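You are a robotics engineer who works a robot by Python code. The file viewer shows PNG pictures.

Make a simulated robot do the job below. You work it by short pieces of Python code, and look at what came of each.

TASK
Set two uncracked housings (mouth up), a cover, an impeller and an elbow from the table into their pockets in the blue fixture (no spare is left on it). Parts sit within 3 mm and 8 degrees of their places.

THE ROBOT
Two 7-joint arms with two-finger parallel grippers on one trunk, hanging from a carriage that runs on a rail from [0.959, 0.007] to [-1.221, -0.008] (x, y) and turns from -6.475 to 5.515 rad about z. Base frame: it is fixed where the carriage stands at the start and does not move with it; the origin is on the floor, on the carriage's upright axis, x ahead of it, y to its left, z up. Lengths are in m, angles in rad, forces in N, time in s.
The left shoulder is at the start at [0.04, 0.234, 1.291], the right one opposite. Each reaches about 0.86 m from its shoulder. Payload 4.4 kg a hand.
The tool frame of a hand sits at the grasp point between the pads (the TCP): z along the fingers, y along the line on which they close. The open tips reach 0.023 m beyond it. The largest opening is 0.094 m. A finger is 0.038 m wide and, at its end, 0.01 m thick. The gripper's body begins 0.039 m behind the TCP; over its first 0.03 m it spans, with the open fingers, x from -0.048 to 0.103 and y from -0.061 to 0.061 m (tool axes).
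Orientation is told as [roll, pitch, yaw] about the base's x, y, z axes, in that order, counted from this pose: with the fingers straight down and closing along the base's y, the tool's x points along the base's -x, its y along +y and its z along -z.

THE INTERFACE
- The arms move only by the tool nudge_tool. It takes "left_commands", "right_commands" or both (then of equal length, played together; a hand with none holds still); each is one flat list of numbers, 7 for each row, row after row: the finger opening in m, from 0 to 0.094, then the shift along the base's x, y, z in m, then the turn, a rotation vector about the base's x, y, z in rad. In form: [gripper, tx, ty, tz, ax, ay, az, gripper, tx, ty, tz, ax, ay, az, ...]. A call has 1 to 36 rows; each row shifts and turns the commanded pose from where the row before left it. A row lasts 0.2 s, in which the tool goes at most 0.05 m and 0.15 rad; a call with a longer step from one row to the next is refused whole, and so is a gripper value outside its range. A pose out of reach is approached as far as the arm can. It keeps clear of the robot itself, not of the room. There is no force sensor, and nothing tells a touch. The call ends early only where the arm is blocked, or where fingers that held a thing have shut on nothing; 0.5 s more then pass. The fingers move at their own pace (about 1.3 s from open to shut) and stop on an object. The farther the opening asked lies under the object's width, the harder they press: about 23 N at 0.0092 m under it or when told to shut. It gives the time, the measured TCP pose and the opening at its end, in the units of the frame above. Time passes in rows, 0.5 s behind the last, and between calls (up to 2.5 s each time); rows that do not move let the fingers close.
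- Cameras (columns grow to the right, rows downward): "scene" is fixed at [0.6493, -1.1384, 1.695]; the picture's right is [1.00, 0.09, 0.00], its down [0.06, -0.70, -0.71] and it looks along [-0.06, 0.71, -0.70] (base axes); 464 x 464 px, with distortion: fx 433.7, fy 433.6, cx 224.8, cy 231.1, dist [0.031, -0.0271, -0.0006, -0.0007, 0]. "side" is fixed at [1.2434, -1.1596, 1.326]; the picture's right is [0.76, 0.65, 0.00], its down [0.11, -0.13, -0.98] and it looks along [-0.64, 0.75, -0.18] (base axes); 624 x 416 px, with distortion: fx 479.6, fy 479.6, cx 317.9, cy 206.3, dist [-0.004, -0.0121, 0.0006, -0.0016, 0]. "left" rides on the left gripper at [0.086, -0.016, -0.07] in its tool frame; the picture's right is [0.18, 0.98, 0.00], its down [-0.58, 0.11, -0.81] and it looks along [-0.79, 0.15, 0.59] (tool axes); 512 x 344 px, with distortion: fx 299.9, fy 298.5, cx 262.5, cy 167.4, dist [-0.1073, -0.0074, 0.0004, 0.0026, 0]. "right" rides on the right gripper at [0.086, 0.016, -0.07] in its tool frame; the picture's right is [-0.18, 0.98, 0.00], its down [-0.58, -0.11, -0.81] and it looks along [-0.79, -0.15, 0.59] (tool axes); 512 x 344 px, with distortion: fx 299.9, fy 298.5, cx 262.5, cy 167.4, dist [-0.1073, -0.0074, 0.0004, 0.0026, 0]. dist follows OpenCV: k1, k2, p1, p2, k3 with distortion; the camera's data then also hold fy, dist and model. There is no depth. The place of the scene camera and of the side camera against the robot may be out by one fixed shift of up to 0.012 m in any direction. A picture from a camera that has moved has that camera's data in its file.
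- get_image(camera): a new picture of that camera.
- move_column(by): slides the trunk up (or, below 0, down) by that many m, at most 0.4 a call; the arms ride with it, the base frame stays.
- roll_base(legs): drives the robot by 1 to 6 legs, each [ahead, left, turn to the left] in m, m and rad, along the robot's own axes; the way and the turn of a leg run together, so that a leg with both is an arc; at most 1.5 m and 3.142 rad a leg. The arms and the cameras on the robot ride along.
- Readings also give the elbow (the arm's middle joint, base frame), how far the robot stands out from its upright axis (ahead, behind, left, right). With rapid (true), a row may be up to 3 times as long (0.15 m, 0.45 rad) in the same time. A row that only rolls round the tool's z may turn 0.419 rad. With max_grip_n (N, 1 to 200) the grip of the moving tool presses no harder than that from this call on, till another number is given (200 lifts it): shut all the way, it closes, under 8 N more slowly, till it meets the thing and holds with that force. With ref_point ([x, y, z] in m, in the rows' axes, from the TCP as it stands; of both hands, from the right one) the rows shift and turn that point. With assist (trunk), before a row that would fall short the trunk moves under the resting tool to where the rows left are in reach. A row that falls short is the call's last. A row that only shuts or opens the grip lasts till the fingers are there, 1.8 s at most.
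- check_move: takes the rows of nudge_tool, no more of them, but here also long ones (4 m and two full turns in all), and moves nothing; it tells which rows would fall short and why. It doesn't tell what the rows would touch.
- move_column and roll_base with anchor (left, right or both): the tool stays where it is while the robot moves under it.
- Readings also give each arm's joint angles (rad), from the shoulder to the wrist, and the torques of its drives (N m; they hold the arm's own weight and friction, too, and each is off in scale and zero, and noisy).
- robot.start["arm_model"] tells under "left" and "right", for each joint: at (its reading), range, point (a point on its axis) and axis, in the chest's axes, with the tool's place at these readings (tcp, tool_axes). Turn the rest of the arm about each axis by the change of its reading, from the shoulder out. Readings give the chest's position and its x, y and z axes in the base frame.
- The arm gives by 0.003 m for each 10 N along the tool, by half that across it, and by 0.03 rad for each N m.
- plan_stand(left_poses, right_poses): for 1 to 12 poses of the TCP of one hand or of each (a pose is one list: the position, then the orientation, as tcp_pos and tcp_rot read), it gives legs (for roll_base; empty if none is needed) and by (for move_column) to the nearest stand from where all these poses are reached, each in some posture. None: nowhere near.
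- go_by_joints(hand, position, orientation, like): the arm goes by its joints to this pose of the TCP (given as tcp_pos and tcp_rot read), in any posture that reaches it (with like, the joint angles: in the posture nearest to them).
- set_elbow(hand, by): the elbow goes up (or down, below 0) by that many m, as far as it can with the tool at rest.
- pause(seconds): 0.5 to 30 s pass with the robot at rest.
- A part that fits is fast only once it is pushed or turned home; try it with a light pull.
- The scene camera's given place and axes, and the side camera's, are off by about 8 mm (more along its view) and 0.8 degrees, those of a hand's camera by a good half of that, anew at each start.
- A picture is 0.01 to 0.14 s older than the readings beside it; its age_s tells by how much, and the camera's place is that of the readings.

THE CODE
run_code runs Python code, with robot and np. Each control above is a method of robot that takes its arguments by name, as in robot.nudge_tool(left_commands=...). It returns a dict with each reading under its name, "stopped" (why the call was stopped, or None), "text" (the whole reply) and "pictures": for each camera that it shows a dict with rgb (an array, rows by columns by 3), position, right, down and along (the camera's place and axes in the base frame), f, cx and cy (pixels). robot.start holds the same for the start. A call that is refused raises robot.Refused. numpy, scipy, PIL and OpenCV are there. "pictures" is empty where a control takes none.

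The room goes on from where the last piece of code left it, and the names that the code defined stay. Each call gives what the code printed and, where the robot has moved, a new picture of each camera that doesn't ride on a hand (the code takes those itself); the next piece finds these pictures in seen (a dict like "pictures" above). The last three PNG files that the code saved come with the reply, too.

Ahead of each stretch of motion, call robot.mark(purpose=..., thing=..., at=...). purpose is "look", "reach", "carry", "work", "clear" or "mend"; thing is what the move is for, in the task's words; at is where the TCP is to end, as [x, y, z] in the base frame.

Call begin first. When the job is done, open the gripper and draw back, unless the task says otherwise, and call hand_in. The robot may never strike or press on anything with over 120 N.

Request:
begin()

```text
The code runs in /workdir/runs/start0.
clock: 0.0
left_tcp_pos: [0.5252, 0.3577, 1.2865]
left_tcp_rot: [-0.001, 0.001, 0.001]
left_opening: 0.0941
left_joint angles: [-0.653, 2.353, 0.627, 1.641, 2.164, -1.37, 0.49]
left_joint torques: [18.46, 8.9, 8.2, -3.88, 0.0, -0.04, -0.18]
left_elbow: [0.2292, 0.4855, 1.4965]
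right_tcp_pos: [0.3066, -0.3284, 1.2668]
right_tcp_rot: [-0.002, -0.002, 0.001]
right_opening: 0.094
right_joint angles: [1.311, 1.269, -0.74, 2.403, -1.169, 2.011, -1.95]
right_joint torques: [12.56, 2.88, 5.61, -4.38, 0.13, 0.14, 0.03]
right_elbow: [0.1739, -0.5874, 1.2817]
trunk travel left (down, up): [-0.428, 0.342]
robot x, y, heading: [-0.0029, 0.0001, -0.003]
stands out: [0.577, 0.094, 0.571, 0.663]
chest position: [-0.0002, 0.0005, 1.2909]
chest axes: [[1.0, 0.0, 0.0], [0.0, 1.0, 0.0], [0.0, 0.0, 1.0]]
at 0 s; pictures: scene, side
```

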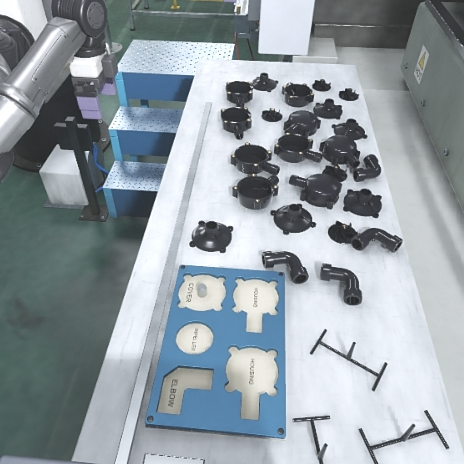

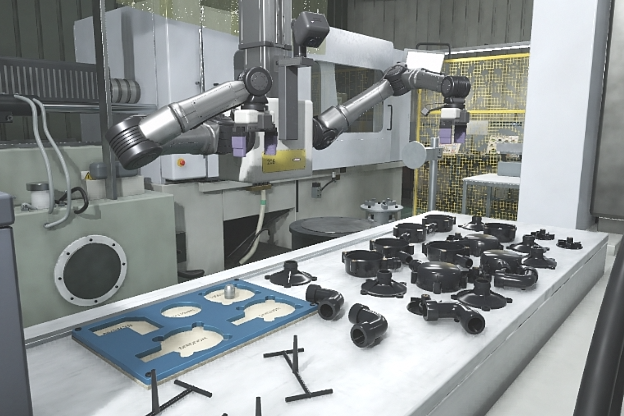

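```python
import cv2, json
from PIL import Image
S=robot.start
print(S.keys())
for k,v in S.items():
    if k not in('pictures','text'): print(k,v)
for c,p in S['pictures'].items():
    print(c,{k:v for k,v in p.items() if k!='rgb'})
def save(p,name,box=None,s=3):
    a=p['rgb'] if isinstance(p,dict) else p
    if box: a=a[box[1]:box[3],box[0]:box[2]]
    a=cv2.resize(np.ascontiguousarray(a),None,fx=s,fy=s,interpolation=cv2.INTER_CUBIC)
    Image.fromarray(a).save(name)
save(S['pictures']['scene'],'a.png',(180,60,420,320),5)
save(S['pictures']['scene'],'b.png',(130,250,320,450),5)
save(S['pictures']['side'],'c.png',(250,200,600,360),4)
```

```text
dict_keys(['stopped', 'text', 'clock', 'left_tcp_pos', 'left_tcp_rot', 'left_opening', 'left_joint angles', 'left_joint torques', 'left_elbow', 'right_tcp_pos', 'right_tcp_rot', 'right_opening', 'right_joint angles', 'right_joint torques', 'right_elbow', 'trunk travel left (down, up)', 'robot x, y, heading', 'stands out', 'chest position', 'chest axes', 'pictures', 'arm_model'])
stopped None
clock 0.0
left_tcp_pos [0.5252, 0.3577, 1.2865]
left_tcp_rot [-0.001, 0.001, 0.001]
left_opening 0.0941
left_joint angles [-0.653, 2.353, 0.627, 1.641, 2.164, -1.37, 0.49]
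left_joint torques [18.46, 8.9, 8.2, -3.88, 0.0, -0.04, -0.18]
left_elbow [0.2292, 0.4855, 1.4965]
right_tcp_pos [0.3066, -0.3284, 1.2668]
right_tcp_rot [-0.002, -0.002, 0.001]
right_opening 0.094
right_joint angles [1.311, 1.269, -0.74, 2.403, -1.169, 2.011, -1.95]
right_joint torques [12.56, 2.88, 5.61, -4.38, 0.13, 0.14, 0.03]
right_elbow [0.1739, -0.5874, 1.2817]
trunk travel left (down, up) [-0.428, 0.342]
robot x, y, heading [-0.0029, 0.0001, -0.003]
stands out [0.577, 0.094, 0.571, 0.663]
chest position [-0.0002, 0.0005, 1.2909]
chest axes [[1.0, 0.0, 0.0], [0.0, 1.0, 0.0], [0.0, 0.0, 1.0]]
arm_model {'left': {'at': [-0.6524, 2.35305, 0.6264, 1.64009, 2.16368, -1.36939, 0.49009], 'range': [[-1.15192, 2.96706], [-0.40143, 2.56563], [-2.56563, 2.56563], [0.03491, 2.51327], [-2.86234, 2.86234], [-2.00713, 2.00713], [-3.00197, 3.00197]], 'point': [[0.04, 0.1614, 0.0], [0.04, 0.2344, 0.0], [0.0881, 0.314, 0.0629], [0.2283, 0.4871, 0.2047], [0.3336, 0.4603, 0.201], [0.525, 0.3581, 0.1568], [0.525, 0.3581, 0.1018]], 'axis': [[0.0, -1.0, 0.0], [0.7946, 0.0, -0.6071], [-0.428, -0.7093, -0.5601], [0.1169, 0.5711, -0.8125], [-0.8644, 0.4613, 0.1999], [-0.4708, -0.8822, 0.0], [-0.0001, 0.0, 1.0]], 'slides': [False, False, False, False, False, False, False], 'tcp': [0.525, 0.3581, -0.0052], 'tool_axes': [[-1.0, 0.0002, -0.0001], [0.0002, 1.0, 0.0], [0.0001, 0.0, -1.0]]}, 'right': {'at': [1.31022, 1.26938, -0.74019, 2.40262, -1.16989, 2.00992, -1.95023], 'range': [[-1.15192, 2.96706], [-0.40143, 2.56563], [-2.56563, 2.56563], [0.03491, 2.51327], [-2.86234, 2.86234], [-2.00713, 2.00713], [-3.00197, 3.00197]], 'point': [[0.04, -0.1614, 0.0], [0.04, -0.2343, 0.0], [0.0722, -0.3416, -0.0086], [0.1728, -0.5857, -0.0115], [0.2325, -0.5136, 0.0438], [0.3067, -0.3275, 0.1379], [0.3067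, -0.3275, 0.0829]], 'axis': [[0.0, -1.0, 0.0], [-0.2577, 0.0, -0.9662], [0.2868, -0.9549, -0.0765], [-0.5074, -0.2191, 0.8334], [0.3352, 0.8407, 0.4252], [-0.9289, 0.3704, 0.0], [0.0, 0.0, -1.0]], 'slides': [False, False, False, False, False, False, False], 'tcp': [0.3067, -0.3275, -0.0241], 'tool_axes': [[-1.0, 0.0, 0.0], [0.0, 1.0, 0.0], [0.0, 0.0, -1.0]]}}
scene {'position': array([ 0.6493, -1.1384,  1.695 ]), 'right': array([0.996 , 0.0893, 0.    ]), 'down': array([ 0.0629, -0.7018, -0.7096]), 'along': array([-0.0634,  0.7068, -0.7046]), 'f': 433.7, 'cx': 224.8, 'cy': 231.1, 'fy': 433.6, 'dist': array([ 0.031 , -0.0271, -0.0006, -0.0007,  0.    ]), 'model': 'radial', 'age_s': 0.088}
right {'position': array([ 0.2216, -0.3116,  1.336 ]), 'right': array([ 0.1826,  0.9832, -0.0014]), 'down': array([ 0.5829, -0.1071,  0.8055]), 'along': array([ 0.7918, -0.1479, -0.5926]), 'f': 299.9, 'cx': 262.5, 'cy': 167.4, 'fy': 298.5, 'dist': array([-0.1073, -0.0074,  0.0004,  0.0026,  0.    ]), 'model': 'radial', 'age_s': 0.111}
left {'position': array([0.4393, 0.3431, 1.3551]), 'right': array([-1.830e-01,  9.831e-01, -8.000e-04]), 'down': array([0.5811, 0.1089, 0.8065]), 'along': array([ 0.7929,  0.1471, -0.5913]), 'f': 299.9, 'cx': 262.5, 'cy': 167.4, 'fy': 298.5, 'dist': array([-0.1073, -0.0074,  0.0004,  0.0026,  0.    ]), 'model': 'radial', 'age_s': 0.113}
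side {'position': array([ 1.2434, -1.1596,  1.326 ]), 'right': array([0.7584, 0.6518, 0.    ]), 'down': array([ 0.1149, -0.1337, -0.9843]), 'along': array([-0.6416,  0.7465, -0.1763]), 'f': 479.6, 'cx': 317.9, 'cy': 206.3, 'fy': 479.6, 'dist': array([-0.004 , -0.0121,  0.0006, -0.0016,  0.    ]), 'model': 'radial', 'age_s': 0.084}
at 0 s; pictures: a.png, b.png, c.png
```

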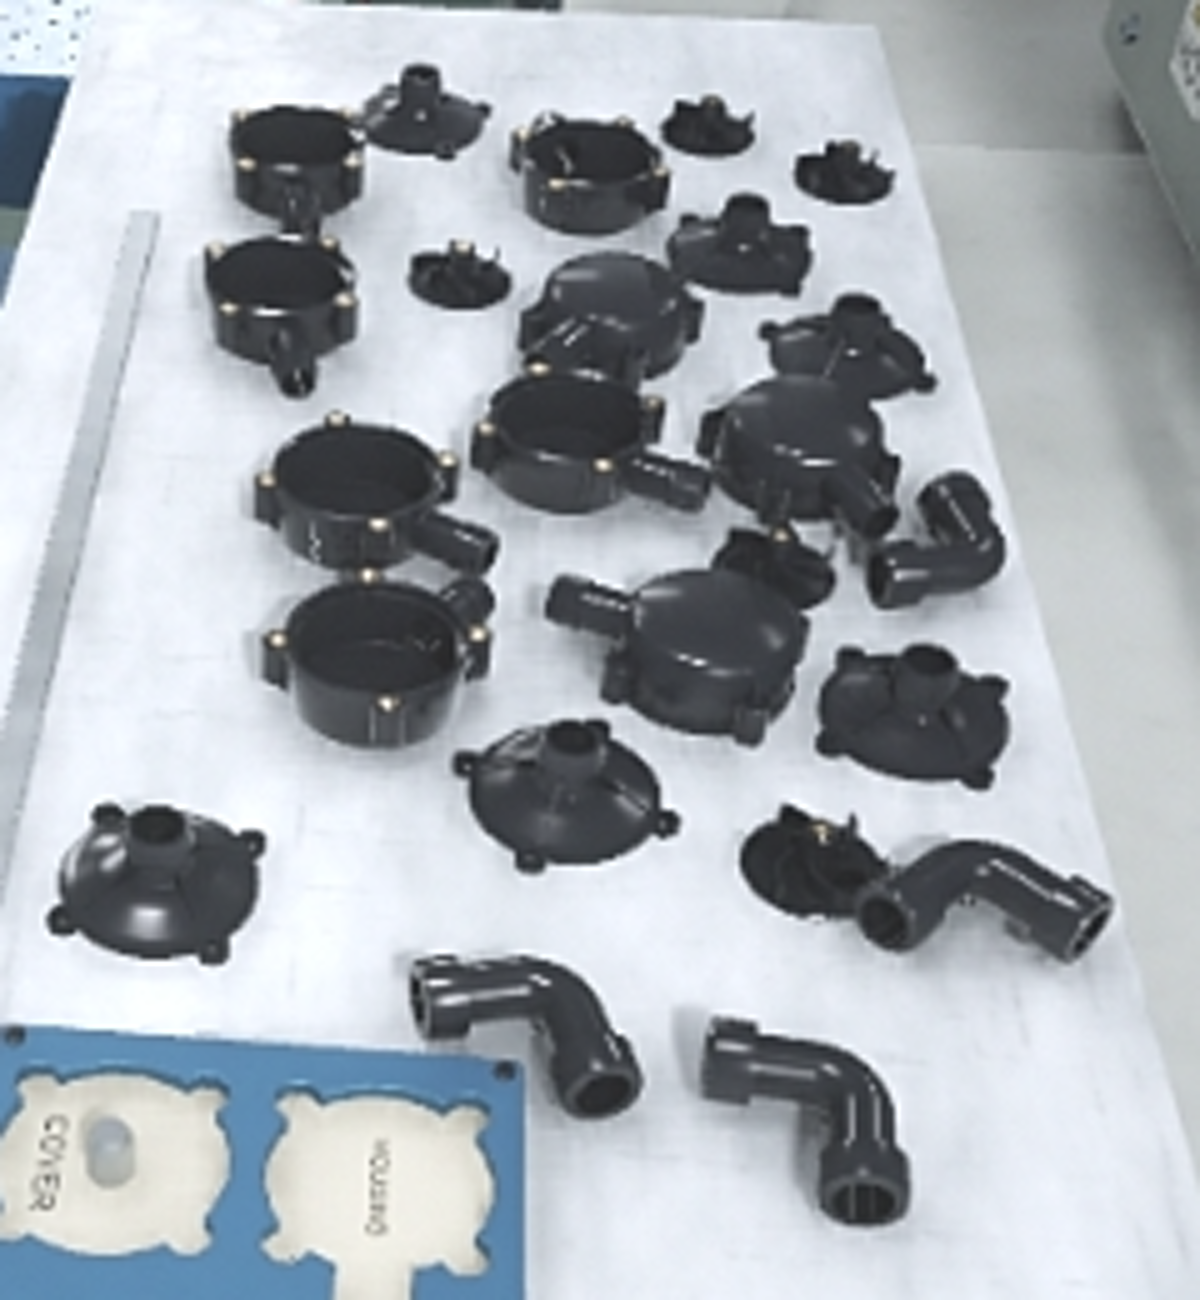

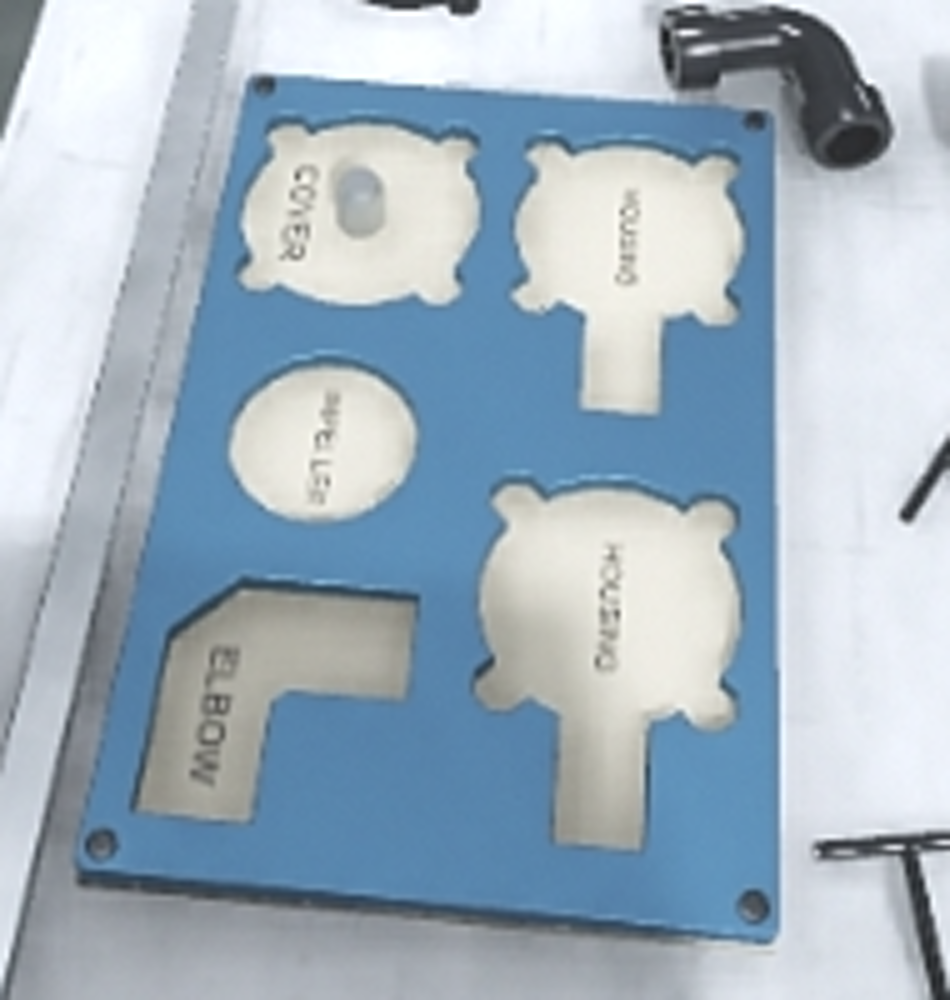

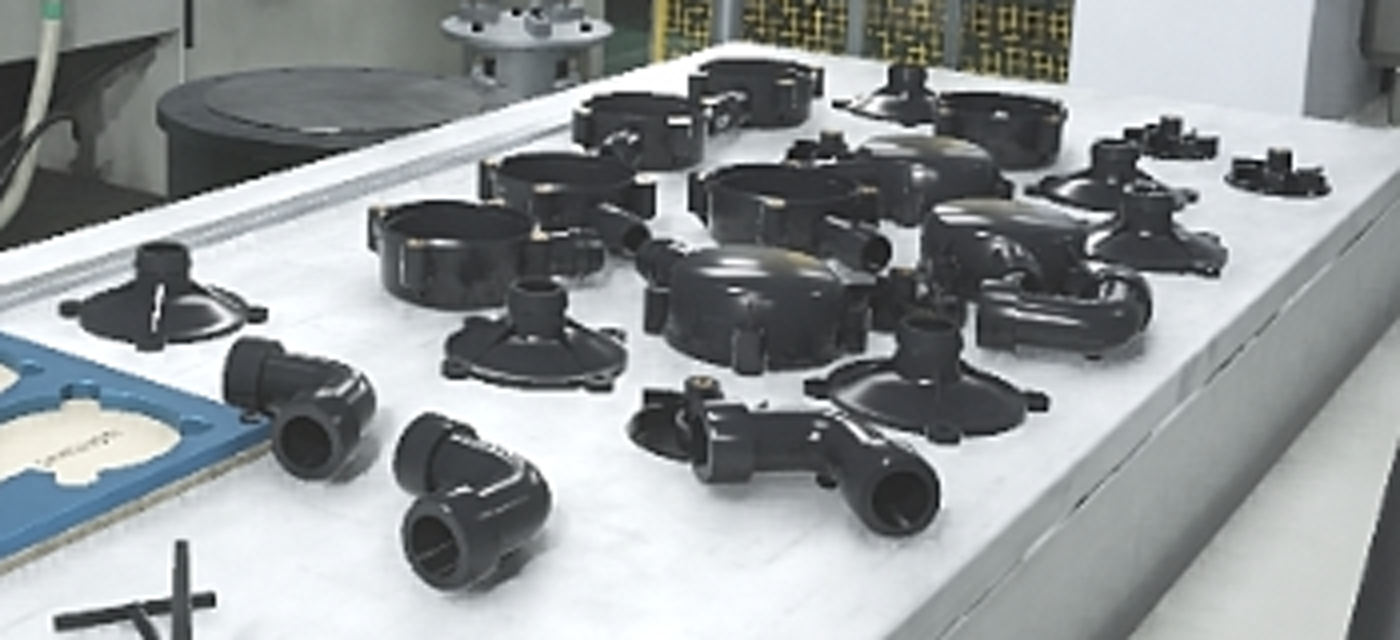

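```python
def K(p): return np.array([[p['f'],0,p['cx']],[0,p.get('fy',p['f']),p['cy']],[0,0,1.]])
def Rc(p): return np.array([p['right'],p['down'],p['along']],float)
def ray(p,uv):
    uv=np.array(uv,float).reshape(-1,1,2)
    n=cv2.undistortPointsIter(uv,K(p),np.array(p['dist'],float),None,None,(3,50,1e-9)).reshape(-1,2)
    d=np.c_[n,np.ones(len(n))]@Rc(p)
    return d/np.linalg.norm(d,axis=1,keepdims=True)
def onz(p,uv,z):
    d=ray(p,uv); o=np.array(p['position'])
    return o+d*((z-o[2])/d[:,2])[:,None]
def proj(p,X):
    X=np.array(X,float).reshape(-1,3)
    c=(X-np.array(p['position']))@Rc(p).T
    return cv2.projectPoints(c,np.zeros(3),np.zeros(3),K(p),np.array(p['dist'],float))[0].reshape(-1,2)
def tri(obs):
    A=np.zeros((3,3));b=np.zeros(3)
    for p,uv in obs:
        d=ray(p,uv)[0];M=np.eye(3)-np.outer(d,d);A+=M;b+=M@np.array(p['position'])
    X=np.linalg.solve(A,b)
    return X,[np.round(proj(p,X)[0]-uv,1) for p,uv in obs]
np.set_printoptions(precision=4,suppress=True,linewidth=150)
P0=S['pictures']
save(P0['left'],'a.png',None,2);save(P0['right'],'b.png',None,2)
save(P0['side'],'c.png',(60,260,340,400),5)
```

```text
at 0 s; pictures: a.png, b.png, c.png
```

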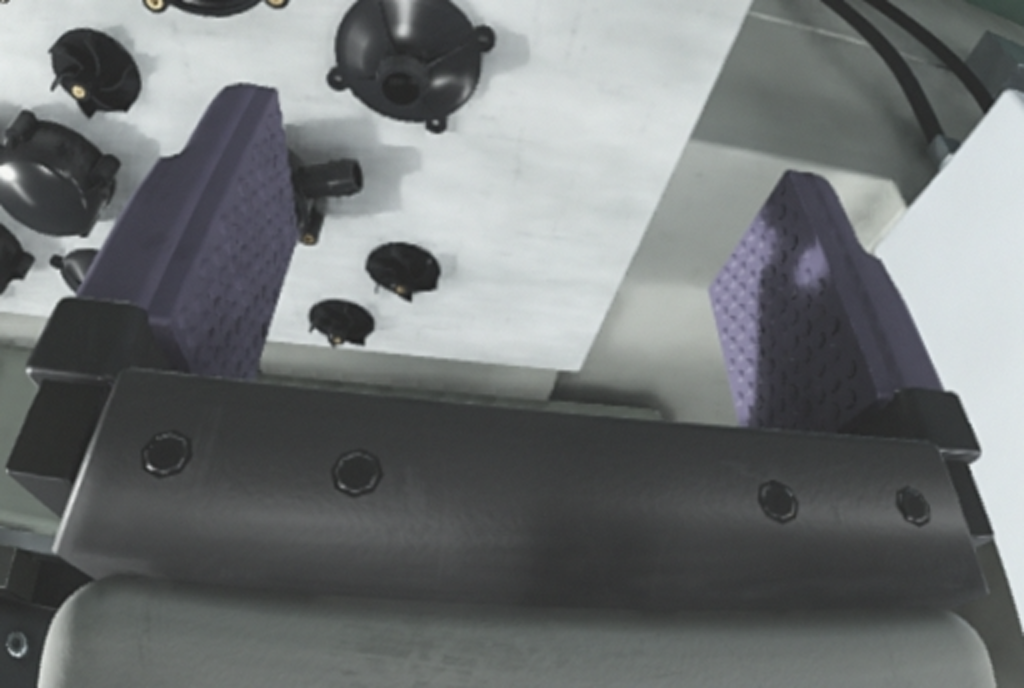

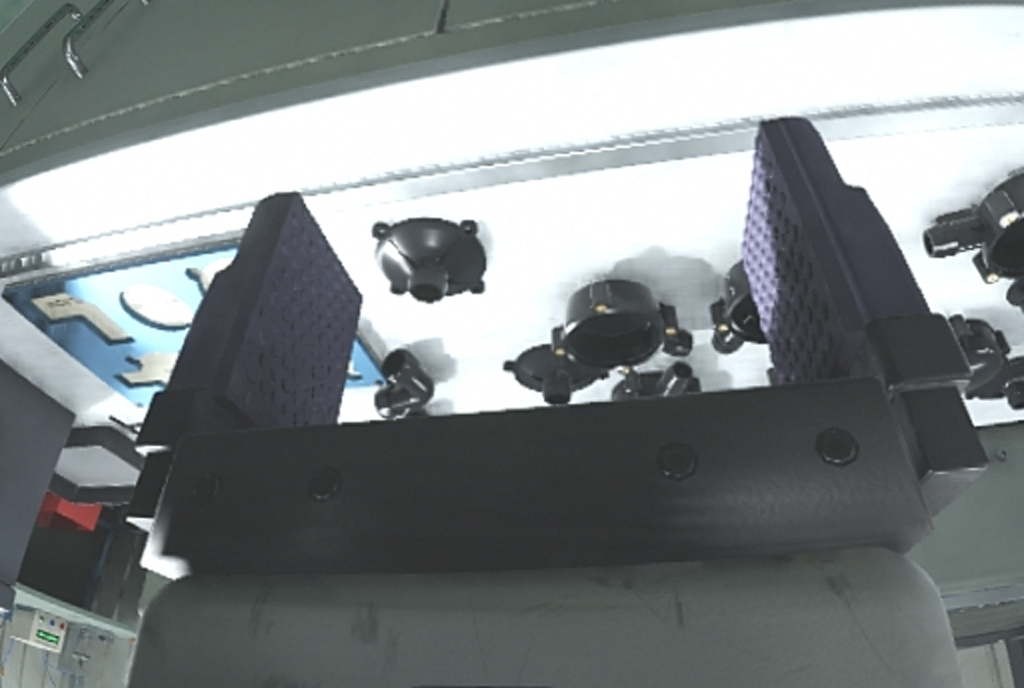

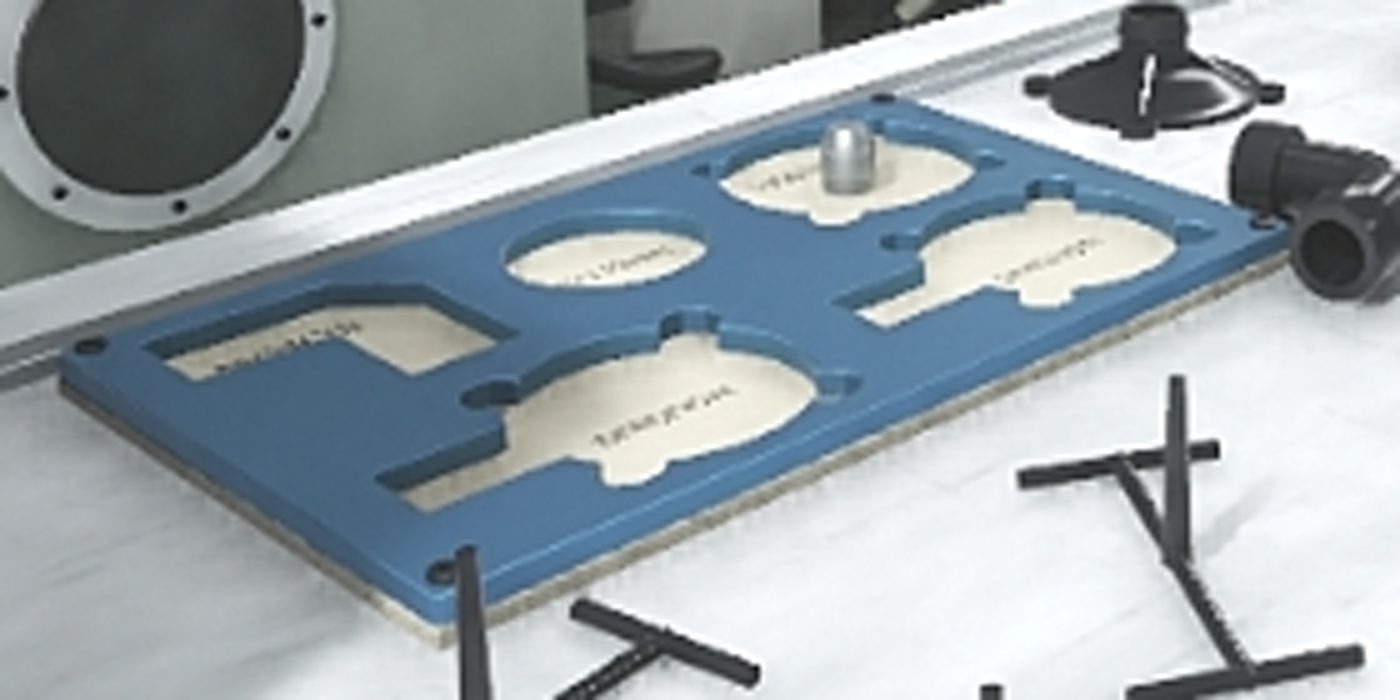

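```python
sc=P0['scene'];sd=P0['side']
def B(x,y,ox=130,oy=250,s=5): return ((x+.5)/s-.5+ox,(y+.5)/s-.5+oy)
def C(x,y): return B(x,y,60,260,5)
def A(x,y): return B(x,y,180,60,5)
def D(x,y): return B(x,y,250,200,4)
pts={'s_nearL':(B(101,843),C(89,345)),'s_nearR':(B(753,906),C(443,572)),'s_farL':(B(264,85),C(883,98)),'s_farR':(B(756,120),C(1263,223)),
'pin top':(B(358,180),C(848,125)),
'cover1 top':(A(158,822),D(162,246)),'cover2 top':(A(575,737),D(538,284)),'cover3 top':(A(930,660),D(931,322)),
'imp':(A(822,832),D(703,384)),
'h1 near':(A(386,703),D(414,242)),'h1 right':(A(478,634),D(522,234)),
}
for k,(a,b) in pts.items(): print(k,*tri([(sc,a),(sd,b)]))
print(tri([(sc,A(158,822)),(sd,D(162,246)),(P0['right'],(428/2,293/2))]))
print(tri([(sc,A(422,72)),(P0['left'],(402/2,88/2))]))
print(tri([(sc,A(463,246)),(P0['left'],(78/2,92/2))]))
```

```text
s_nearL [ 0.5083 -0.8737  1.0096] [array([-0.1,  0.1]), array([ 0.1, -0.1])]
s_nearR [ 0.7111 -0.873   1.0073] [array([ 0.1, -0.5]), array([-0.5,  0.3])]
s_farL [ 0.5094 -0.5607  1.0082] [array([ 0.1, -0.3]), array([-0.3,  0.2])]
s_farR [ 0.7133 -0.5595  1.0067] [array([ 0.2, -0.5]), array([-0.5,  0.4])]
pin top [ 0.5567 -0.6169  1.0224] [array([ 0.2, -0.5]), array([-0.5,  0.4])]
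cover1 top [ 0.5578 -0.4528  1.0314] [array([ 0.1, -0.1]), array([-0.1,  0.1])]
cover2 top [ 0.7434 -0.3763  1.0297] [array([ 0.3, -0.5]), array([-0.5,  0.5])]
cover3 top [ 0.9147 -0.3034  1.0285] [array([ 0.5, -0.7]), array([-0.8,  0.8])]
imp [ 0.855  -0.4134  1.0148] [array([ 0.5, -0.8]), array([-0.8,  0.8])]
h1 near [ 0.6556 -0.3617  1.0312] [array([ 0.3, -0.5]), array([-0.5,  0.5])]
h1 right [ 0.6964 -0.3159  1.0353] [array([-0.3,  0.5]), array([ 0.5, -0.5])]
(array([ 0.5583, -0.4527,  1.0318]), [array([ 0.3, -0.3]), array([ 0.1, -0. ]), array([-0.5, -0.5])])
(array([0.6515, 0.3058, 1.0234]), [array([-1. ,  0.6]), array([0.4, 3.2])])
(array([0.6835, 0.086 , 1.0166]), [array([-0.9,  0.5]), array([0.6, 2.3])])
at 0 s; pictures: none, as the robot has not moved
```

```python
def ortho(p,z,x0,x1,y0,y1,res,name=None,grid=0.05,gamma=1.0):
    xs=np.arange(x0,x1,res);ys=np.arange(y1,y0,-res)
    X,Y=np.meshgrid(xs,ys)
    W=np.c_[X.ravel(),Y.ravel(),np.full(X.size,z)]
    c=(W-np.array(p['position']))@Rc(p).T
    x=c[:,0]/c[:,2];y=c[:,1]/c[:,2];r2=x*x+y*y
    k1,k2,p1,p2,k3=p['dist'];f=1+k1*r2+k2*r2*r2
    u=(x*f+2*p1*x*y+p2*(r2+2*x*x))*p['f']+p['cx'];v=(y*f+p1*(r2+2*y*y)+2*p2*x*y)*p['fy']+p['cy']
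    bad=(c[:,2]<0.005)|(r2>2.0);u[bad]=-99
    im=cv2.remap(np.ascontiguousarray(p['rgb']),u.reshape(X.shape).astype('f4'),v.reshape(X.shape).astype('f4'),cv2.INTER_CUBIC)
    if gamma!=1: im=(255*(im/255.)**gamma).astype('u1')
    raw=im.copy()
    if grid:
        for gx in np.arange(np.ceil(x0/grid)*grid,x1,grid):
            i=int(round((gx-x0)/res));cv2.line(im,(i,0),(i,im.shape[0]),(255,80,80),1);cv2.putText(im,'%.2f'%gx,(i+2,12),0,0.4,(255,0,0),1)
        for gy in np.arange(np.ceil(y0/grid)*grid,y1,grid):
            j=int(round((y1-gy)/res));cv2.line(im,(0,j),(im.shape[1],j),(255,80,80),1);cv2.putText(im,'%.2f'%gy,(2,j-2),0,0.4,(255,0,0),1)
        im=cv2.addWeighted(im,0.6,raw,0.4,0)
    if name: Image.fromarray(im).save(name)
    return raw
ortho(sc,1.006,0.47,0.85,-0.9,-0.48,0.0004,'a.png')
ortho(sc,1.032,0.45,1.05,-0.55,0.4,0.0008,'b.png',gamma=0.7)
ortho(sc,0.994,0.45,1.05,-0.7,0.4,0.0009,'c.png',gamma=0.7)
print(robot.plan_stand(right_poses=[[0.55,-0.83,1.02,0,0,0],[0.66,-0.78,1.03,0,0,0],[0.66,-0.3,1.03,0,0,0]])['text'])
```

```text
legs: [[0.3682, 0.0026, 0.0]]
by: 0.0
at 0 s; pictures: scene, side, a.png, b.png, c.png
```

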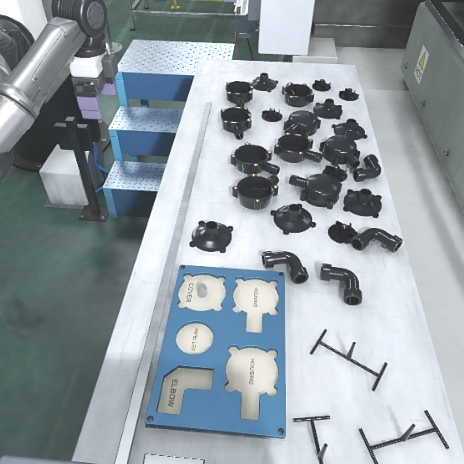

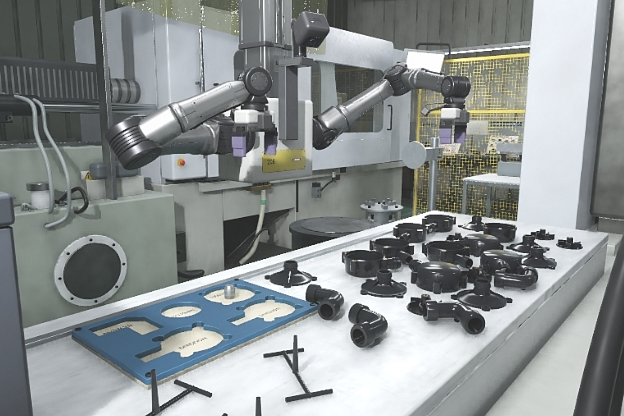

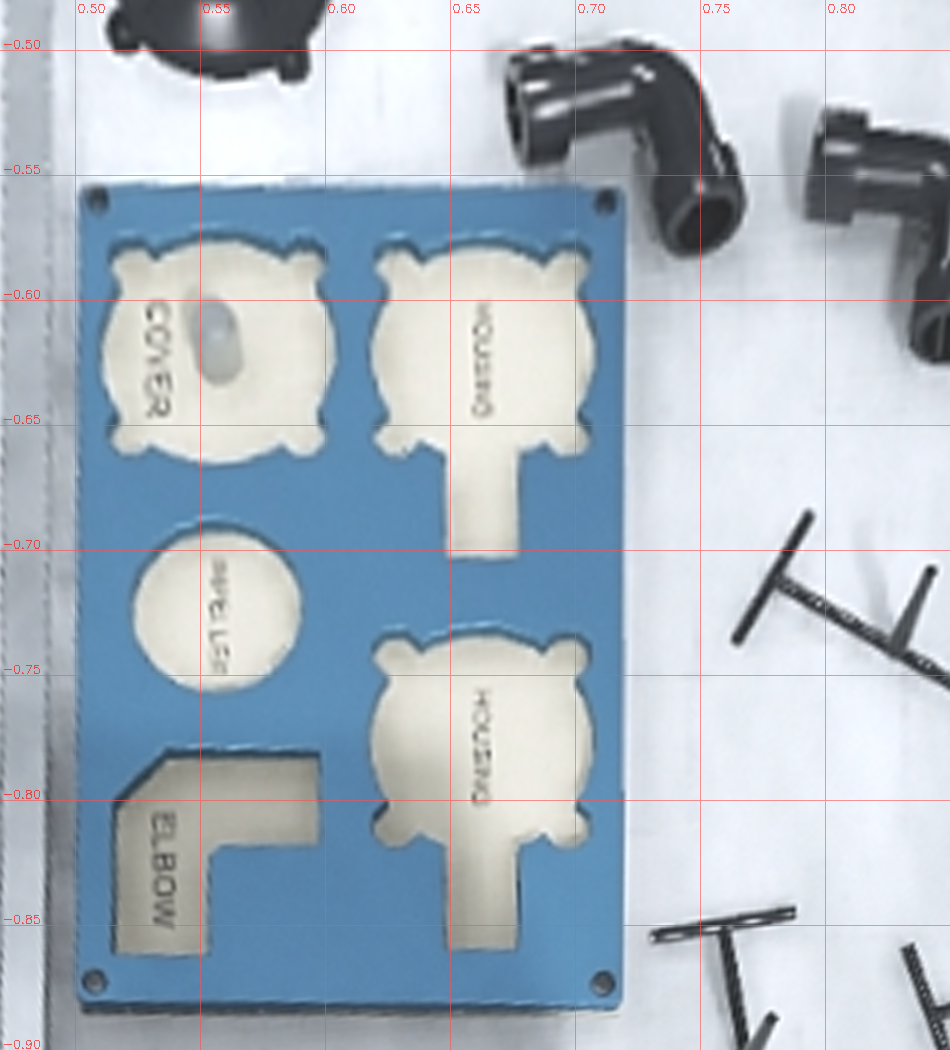

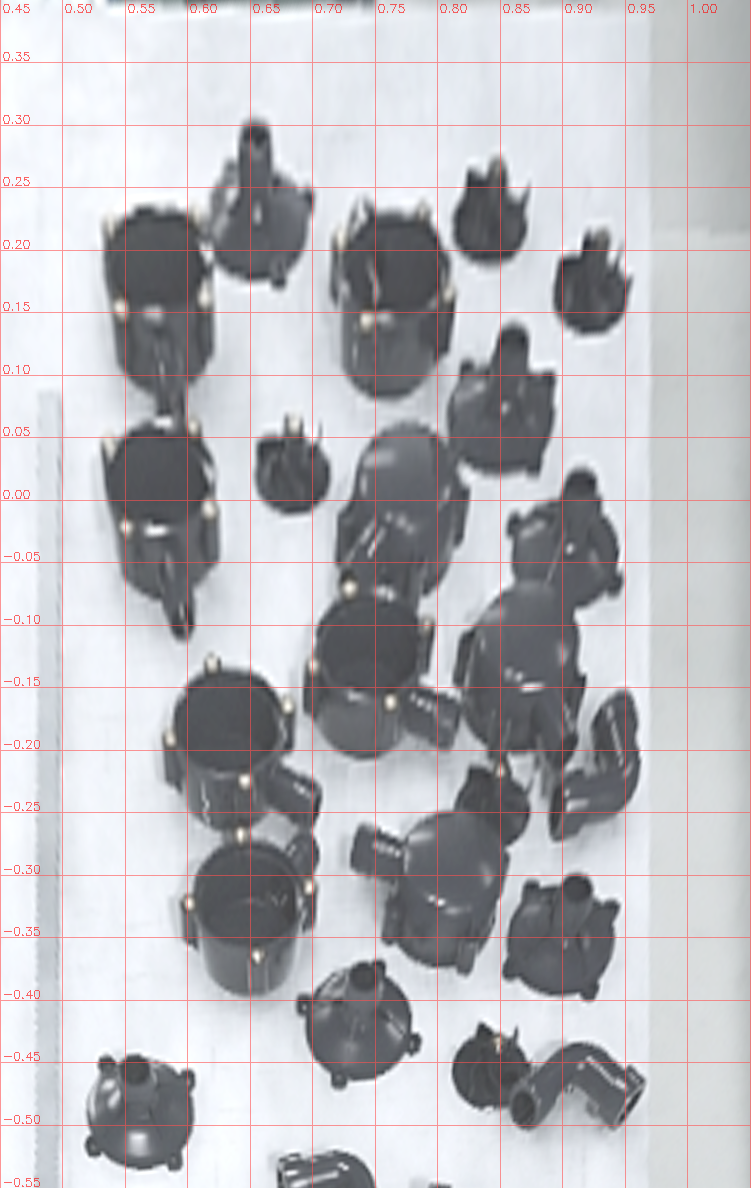

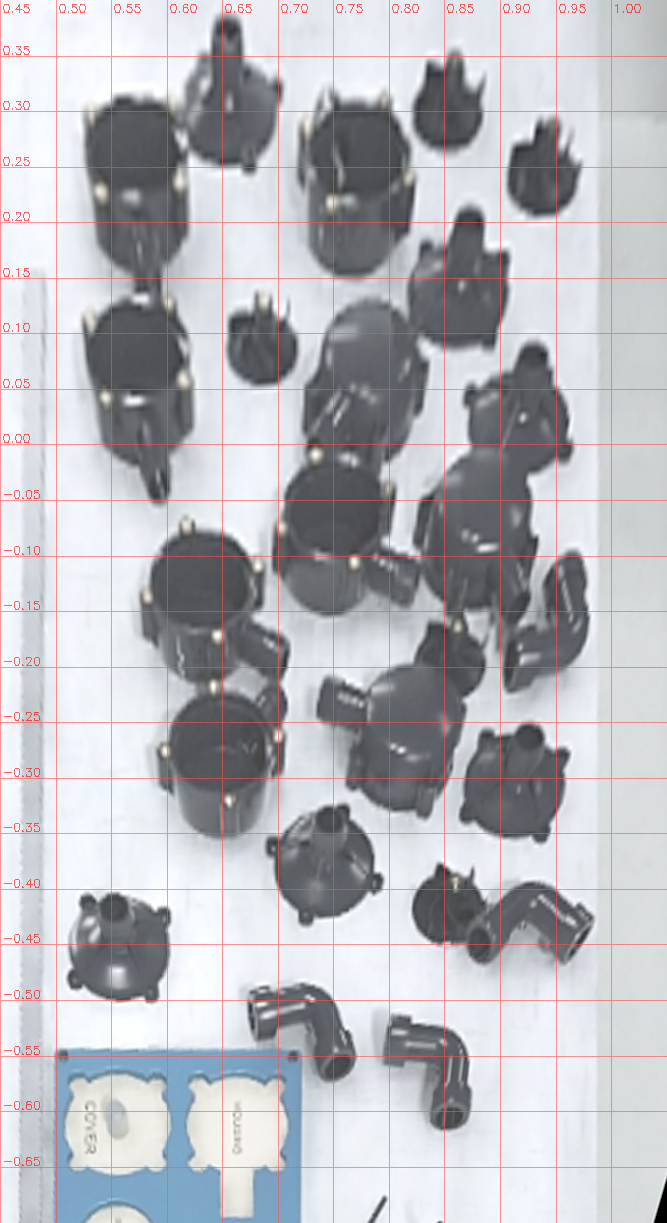

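```python
save(sd,'a.png',(90,0,500,230),3)
def gam(a,g=0.55): return (255*(a/255.)**g).astype('u1')
save(gam(sc['rgb']),'b.png',(210,70,330,220),8)
save(gam(sd['rgb']),'c.png',(335,208,525,285),7)
```

```text
at 0 s; pictures: a.png, b.png, c.png
```

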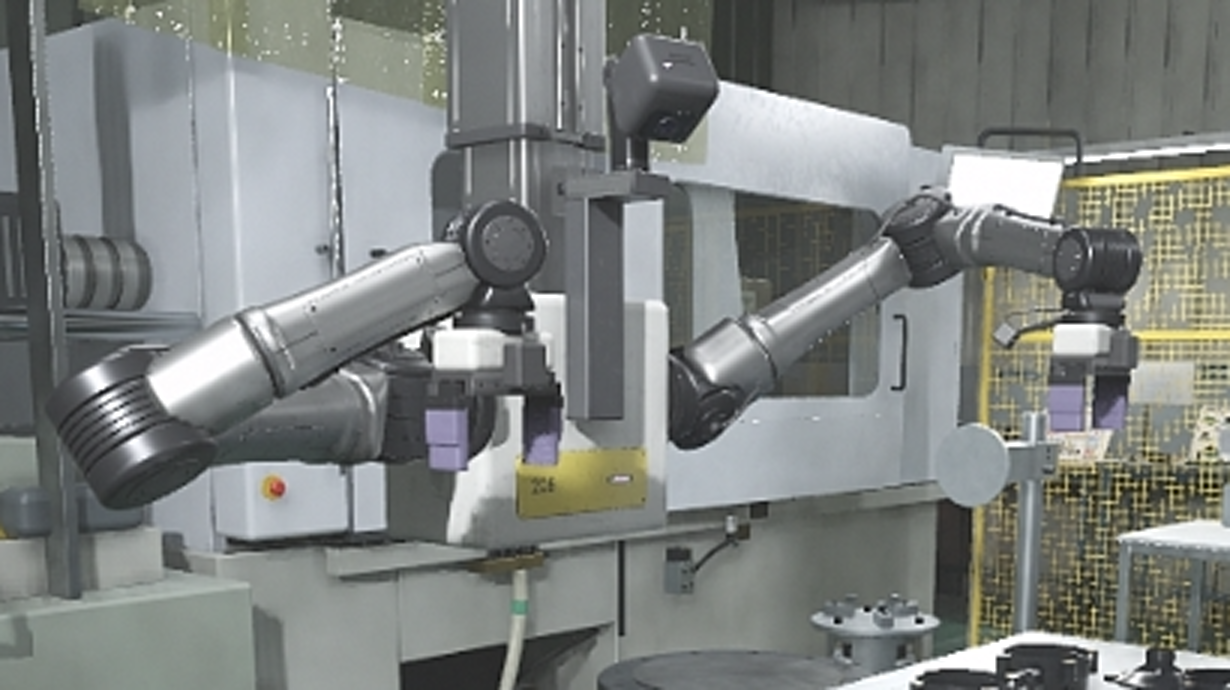

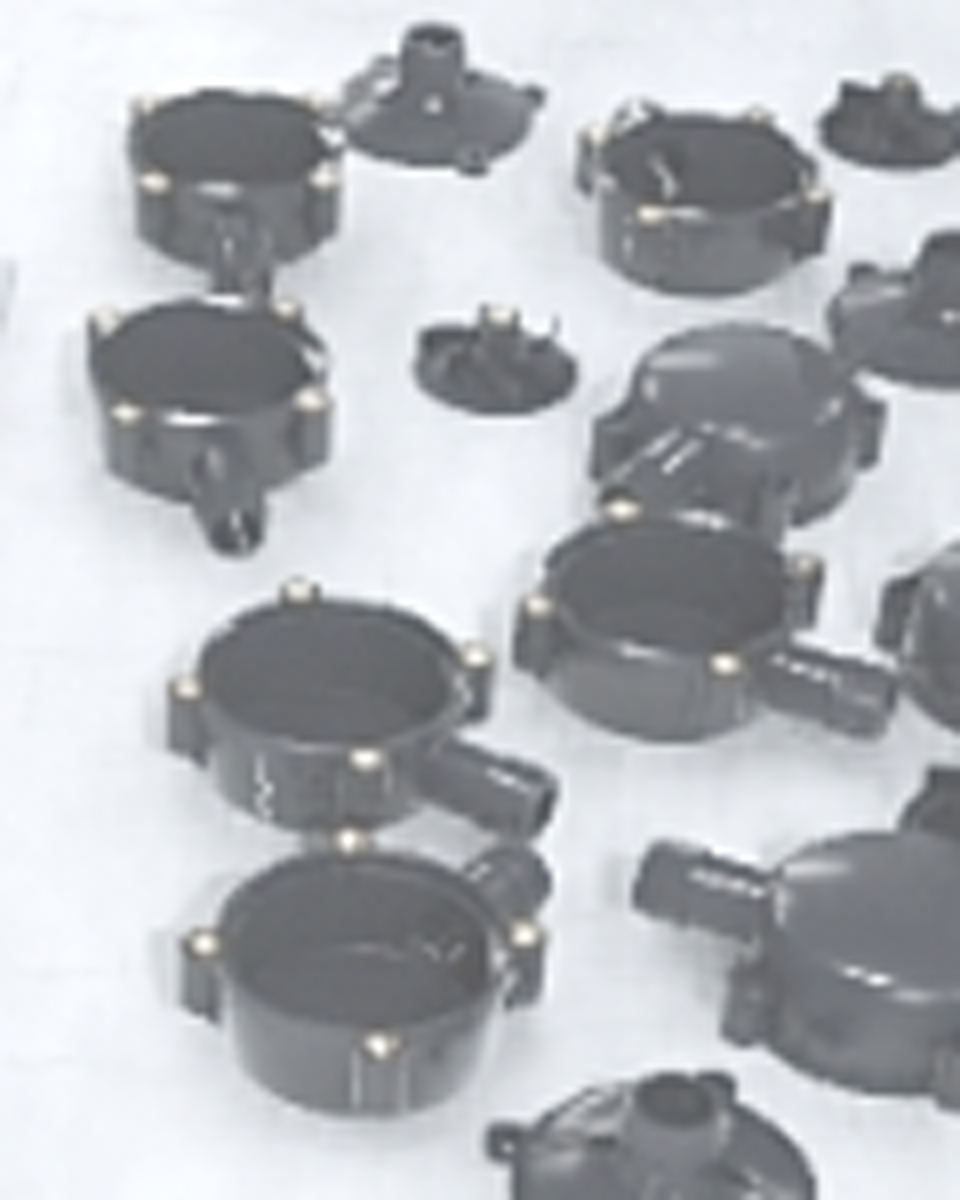

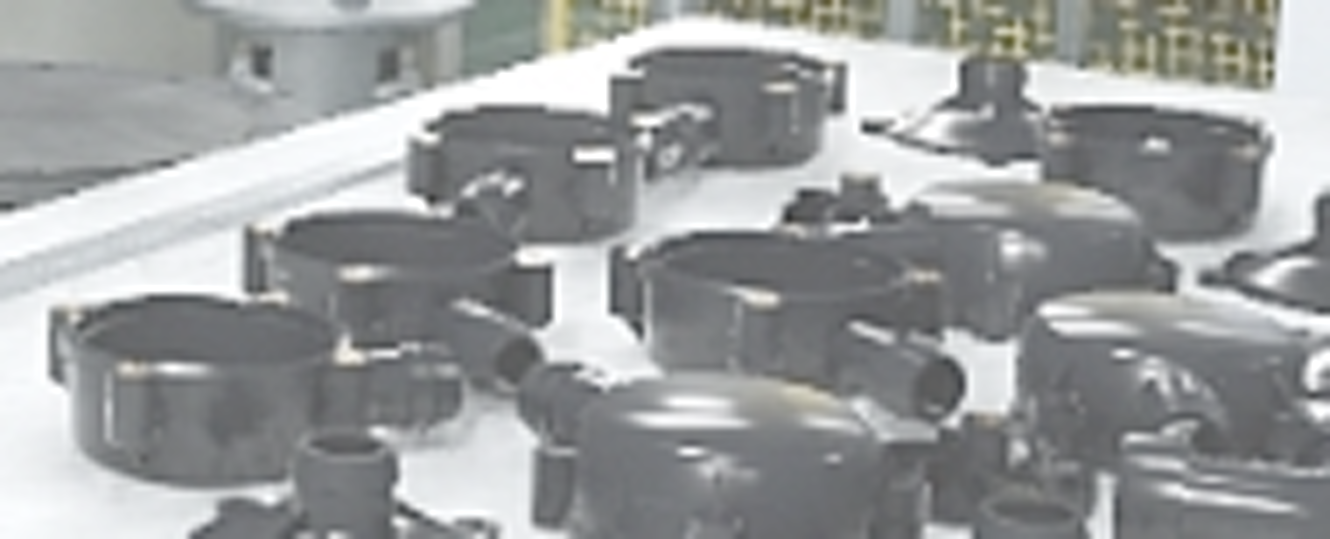

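```python
save(gam(P0['right']['rgb']),'a.png',(265,120,395,205),9)
save(gam(P0['right']['rgb']),'b.png',(452,75,512,210),7)
from scipy.spatial.transform import Rotation as Rot
from scipy.optimize import least_squares
AM=S['arm_model']
R0=np.diag([-1.,1,-1])
def Rtool(rpy): return Rot.from_euler('xyz',rpy).as_matrix()@R0
def fk(q,hand='right'):
    m=AM[hand];R=np.eye(3);t=np.zeros(3);pts=[]
    for i in range(7):
        p=np.array(m['point'][i]);a=np.array(m['axis'][i]);a=a/np.linalg.norm(a)
        pts.append(R@p+t)
        Ri=Rot.from_rotvec(a*(q[i]-m['at'][i])).as_matrix()
        t=t+R@(p-Ri@p);R=R@Ri
    return R@np.array(m['tcp'])+t,R@np.array(m['tool_axes']).T,np.array(pts)
rng_=np.array(AM['right']['range'])
def ik(pos,rpy,q0,chest,head=0,hand='right'):
    Rh=Rot.from_euler('z',head).as_matrix()
    p=Rh.T@(np.array(pos)-chest);R=Rh.T@Rtool(rpy)
    mid=rng_.mean(1);half=(rng_[:,1]-rng_[:,0])/2
    def f(q):
        a,b,_=fk(q,hand)
        return np.r_[(a-p)*100,Rot.from_matrix(b@R.T).as_rotvec()*30,0.05*(q-q0),0.2*((q-mid)/half)**5]
    r=least_squares(f,np.clip(q0,rng_[:,0]+.01,rng_[:,1]-.01),bounds=(rng_[:,0],rng_[:,1]))
    return r.x,np.linalg.norm(r.fun[:6]),Rh@fk(r.x,hand)[2][3]+chest
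q0=np.array(S['right_joint angles'])
T=[('H1',[.645,-.315,1.03],.85),('P1',[.663,-.62,1.04],-1.57),('H3',[.745,-.117,1.03],-.45),('P2',[.662,-.778,1.04],-1.57),('H4',[.578,.018,1.03],-1.4),('cov',[.558,-.453,1.03],-1.7),('covP',[.557,-.62,1.04],-1.57),('imp',[.683,.088,1.03],0),('imp2',[.855,-.413,1.03],0),('impP',[.557,-.723,1.04],-1),('E',[.72,-.53,1.02],-2.9),('EP',[.55,-.81,1.02],-1.57),('E',[.72,-.53,1.02],-1.4),('EP',[.55,-.81,1.02],0)]
for cx,hd in[(0.27,0),(0.3,-0.3),(0.38,-0.6)]:
    print(cx,hd);q=q0
    for n,p,y in T:
        q,e,el=ik(p,[0,0,y],q,np.array([cx,0,1.291]),hd)
        print(n,np.round(q,2),round(e,2),np.round(el,2))
```

```text
0.27 0
H1 [ 1.43  1.23 -1.74  2.26 -1.8   1.37 -2.93] 0.0 [ 0.46 -0.58  1.26]
P1 [ 1.3   1.55 -1.55  1.61 -1.59  1.32 -1.51] 0.0 [ 0.35 -0.61  1.28]
H3 [ 1.47  0.6  -1.73  1.89 -1.72  1.39 -1.37] 0.0 [ 0.64 -0.42  1.25]
P2 [ 1.32  1.41 -1.56  0.93 -1.46  1.35 -2.07] 0.0 [ 0.4  -0.6   1.27]
H4 [ 1.47  0.23 -1.8   2.18 -1.8   1.43  0.24] 0.0 [ 0.68 -0.29  1.25]
cov [ 1.2   1.71 -1.58  2.3  -1.79  1.26 -0.81] 0.0 [ 0.29 -0.61  1.3 ]
covP [ 1.08  1.83 -1.46  1.87 -1.56  1.18 -1.52] 0.0 [ 0.25 -0.6   1.32]
imp [ 1.48  0.08 -1.75  1.73 -1.69  1.4  -1.47] 0.0 [ 0.68 -0.23  1.25]
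imp2 [ 1.46  0.94 -1.69  1.37 -1.59  1.36 -2.71] 0.0 [ 0.55 -0.52  1.26]
impP [ 1.24  1.77 -1.58  1.5  -1.48  1.24 -2.42] 0.0 [ 0.27 -0.61  1.3 ]
E [ 1.26  1.37 -1.51  1.67 -1.66  1.33  0.06] 0.0 [ 0.41 -0.6   1.26]
EP [ 1.09  1.64 -1.53  1.08 -1.33  1.21 -2.18] 0.0 [ 0.31 -0.61  1.29]
E [ 1.23  1.37 -1.48  1.67 -1.66  1.34 -1.44] 0.0 [ 0.41 -0.6   1.26]
EP [ 0.09  1.87 -0.9   1.58 -1.57  0.73 -3.  ] 11.77 [ 0.32 -0.6   1.38]
0.3 -0.3
H1 [ 1.56  0.84 -1.87  2.13 -1.74  1.31 -2.98] 0.0 [ 0.45 -0.56  1.28]
P1 [ 1.47  1.15 -1.68  1.49 -1.6   1.37 -1.53] 0.0 [ 0.34 -0.6   1.27]
H3 [ 1.5   0.25 -1.77  1.74 -1.67  1.37 -1.48] 0.0 [ 0.6  -0.4   1.26]
P2 [ 1.43  0.98 -1.62  0.74 -1.5   1.4  -2.12] 0.0 [ 0.4  -0.58  1.26]
H4 [ 1.45 -0.04 -1.79  2.07 -1.78  1.45  0.1 ] 0.0 [ 0.64 -0.3   1.24]
cov [ 1.36  1.32 -1.66  2.2  -1.79  1.37 -0.83] 0.0 [ 0.28 -0.61  1.26]
covP [ 1.33  1.43 -1.55  1.79 -1.65  1.36 -1.51] 0.0 [ 0.24 -0.61  1.27]
imp [ 1.41 -0.22 -1.71  1.6  -1.74  1.48 -1.61] 0.0 [ 0.64 -0.23  1.23]
imp2 [ 1.47  0.53 -1.69  1.16 -1.58  1.38 -2.8 ] 0.0 [ 0.54 -0.49  1.25]
impP [ 1.38  1.38 -1.59  1.42 -1.58  1.36 -2.4 ] 0.0 [ 0.26 -0.61  1.27]
E [ 1.4   0.97 -1.63  1.53 -1.66  1.37  0.02] 0.0 [ 0.4  -0.58  1.25]
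EP [ 1.31  1.25 -1.54  0.97 -1.51  1.34 -2.16] 0.0 [ 0.3  -0.61  1.25]
E [ 1.4   0.97 -1.63  1.53 -1.66  1.37 -1.48] 0.0 [ 0.4  -0.58  1.25]
EP [ 2.04  1.29 -2.57  1.49 -1.67  1.   -3.  ] 11.95 [ 0.28 -0.61  1.32]
0.38 -0.6
H1 [ 1.71  0.56 -2.04  2.15 -1.7   1.17 -3.  ] 0.01 [ 0.46 -0.55  1.32]
P1 [ 1.53  0.88 -1.76  1.46 -1.58  1.35 -1.58] 0.0 [ 0.35 -0.59  1.27]
H3 [ 1.5   0.01 -1.78  1.8  -1.69  1.38 -1.48] 0.0 [ 0.6  -0.4   1.26]
P2 [ 1.45  0.66 -1.64  0.63 -1.51  1.41 -2.21] 0.0 [ 0.42 -0.56  1.25]
H4 [ 1.31 -0.26 -1.78  2.15 -1.86  1.59  0.09] 0.0 [ 0.63 -0.3   1.19]
cov [ 1.42  1.08 -1.7   2.19 -1.79  1.4  -0.91] 0.0 [ 0.27 -0.59  1.26]
covP [ 1.44  1.16 -1.65  1.75 -1.66  1.39 -1.57] 0.0 [ 0.24 -0.59  1.26]
imp [ 1.02 -0.4  -1.57  1.71 -2.05  1.83 -1.7 ] 0.75 [ 0.61 -0.23  1.12]
imp2 [ 1.46  0.28 -1.68  1.19 -1.62  1.41 -2.82] 0.0 [ 0.54 -0.48  1.25]
impP [ 1.45  1.09 -1.65  1.36 -1.59  1.38 -2.47] 0.0 [ 0.26 -0.59  1.26]
E [ 1.44  0.72 -1.68  1.52 -1.66  1.37 -0.02] 0.0 [ 0.4  -0.57  1.25]
EP [ 1.39  0.94 -1.6   0.87 -1.54  1.37 -2.24] 0.0 [ 0.32 -0.59  1.25]
E [ 1.45  0.72 -1.68  1.52 -1.66  1.37 -1.52] 0.0 [ 0.4  -0.57  1.25]
EP [ 1.94  0.96 -2.57  1.49 -1.61  0.85 -3.  ] 12.87 [ 0.3  -0.59  1.35]
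at 0 s; pictures: a.png, b.png
```

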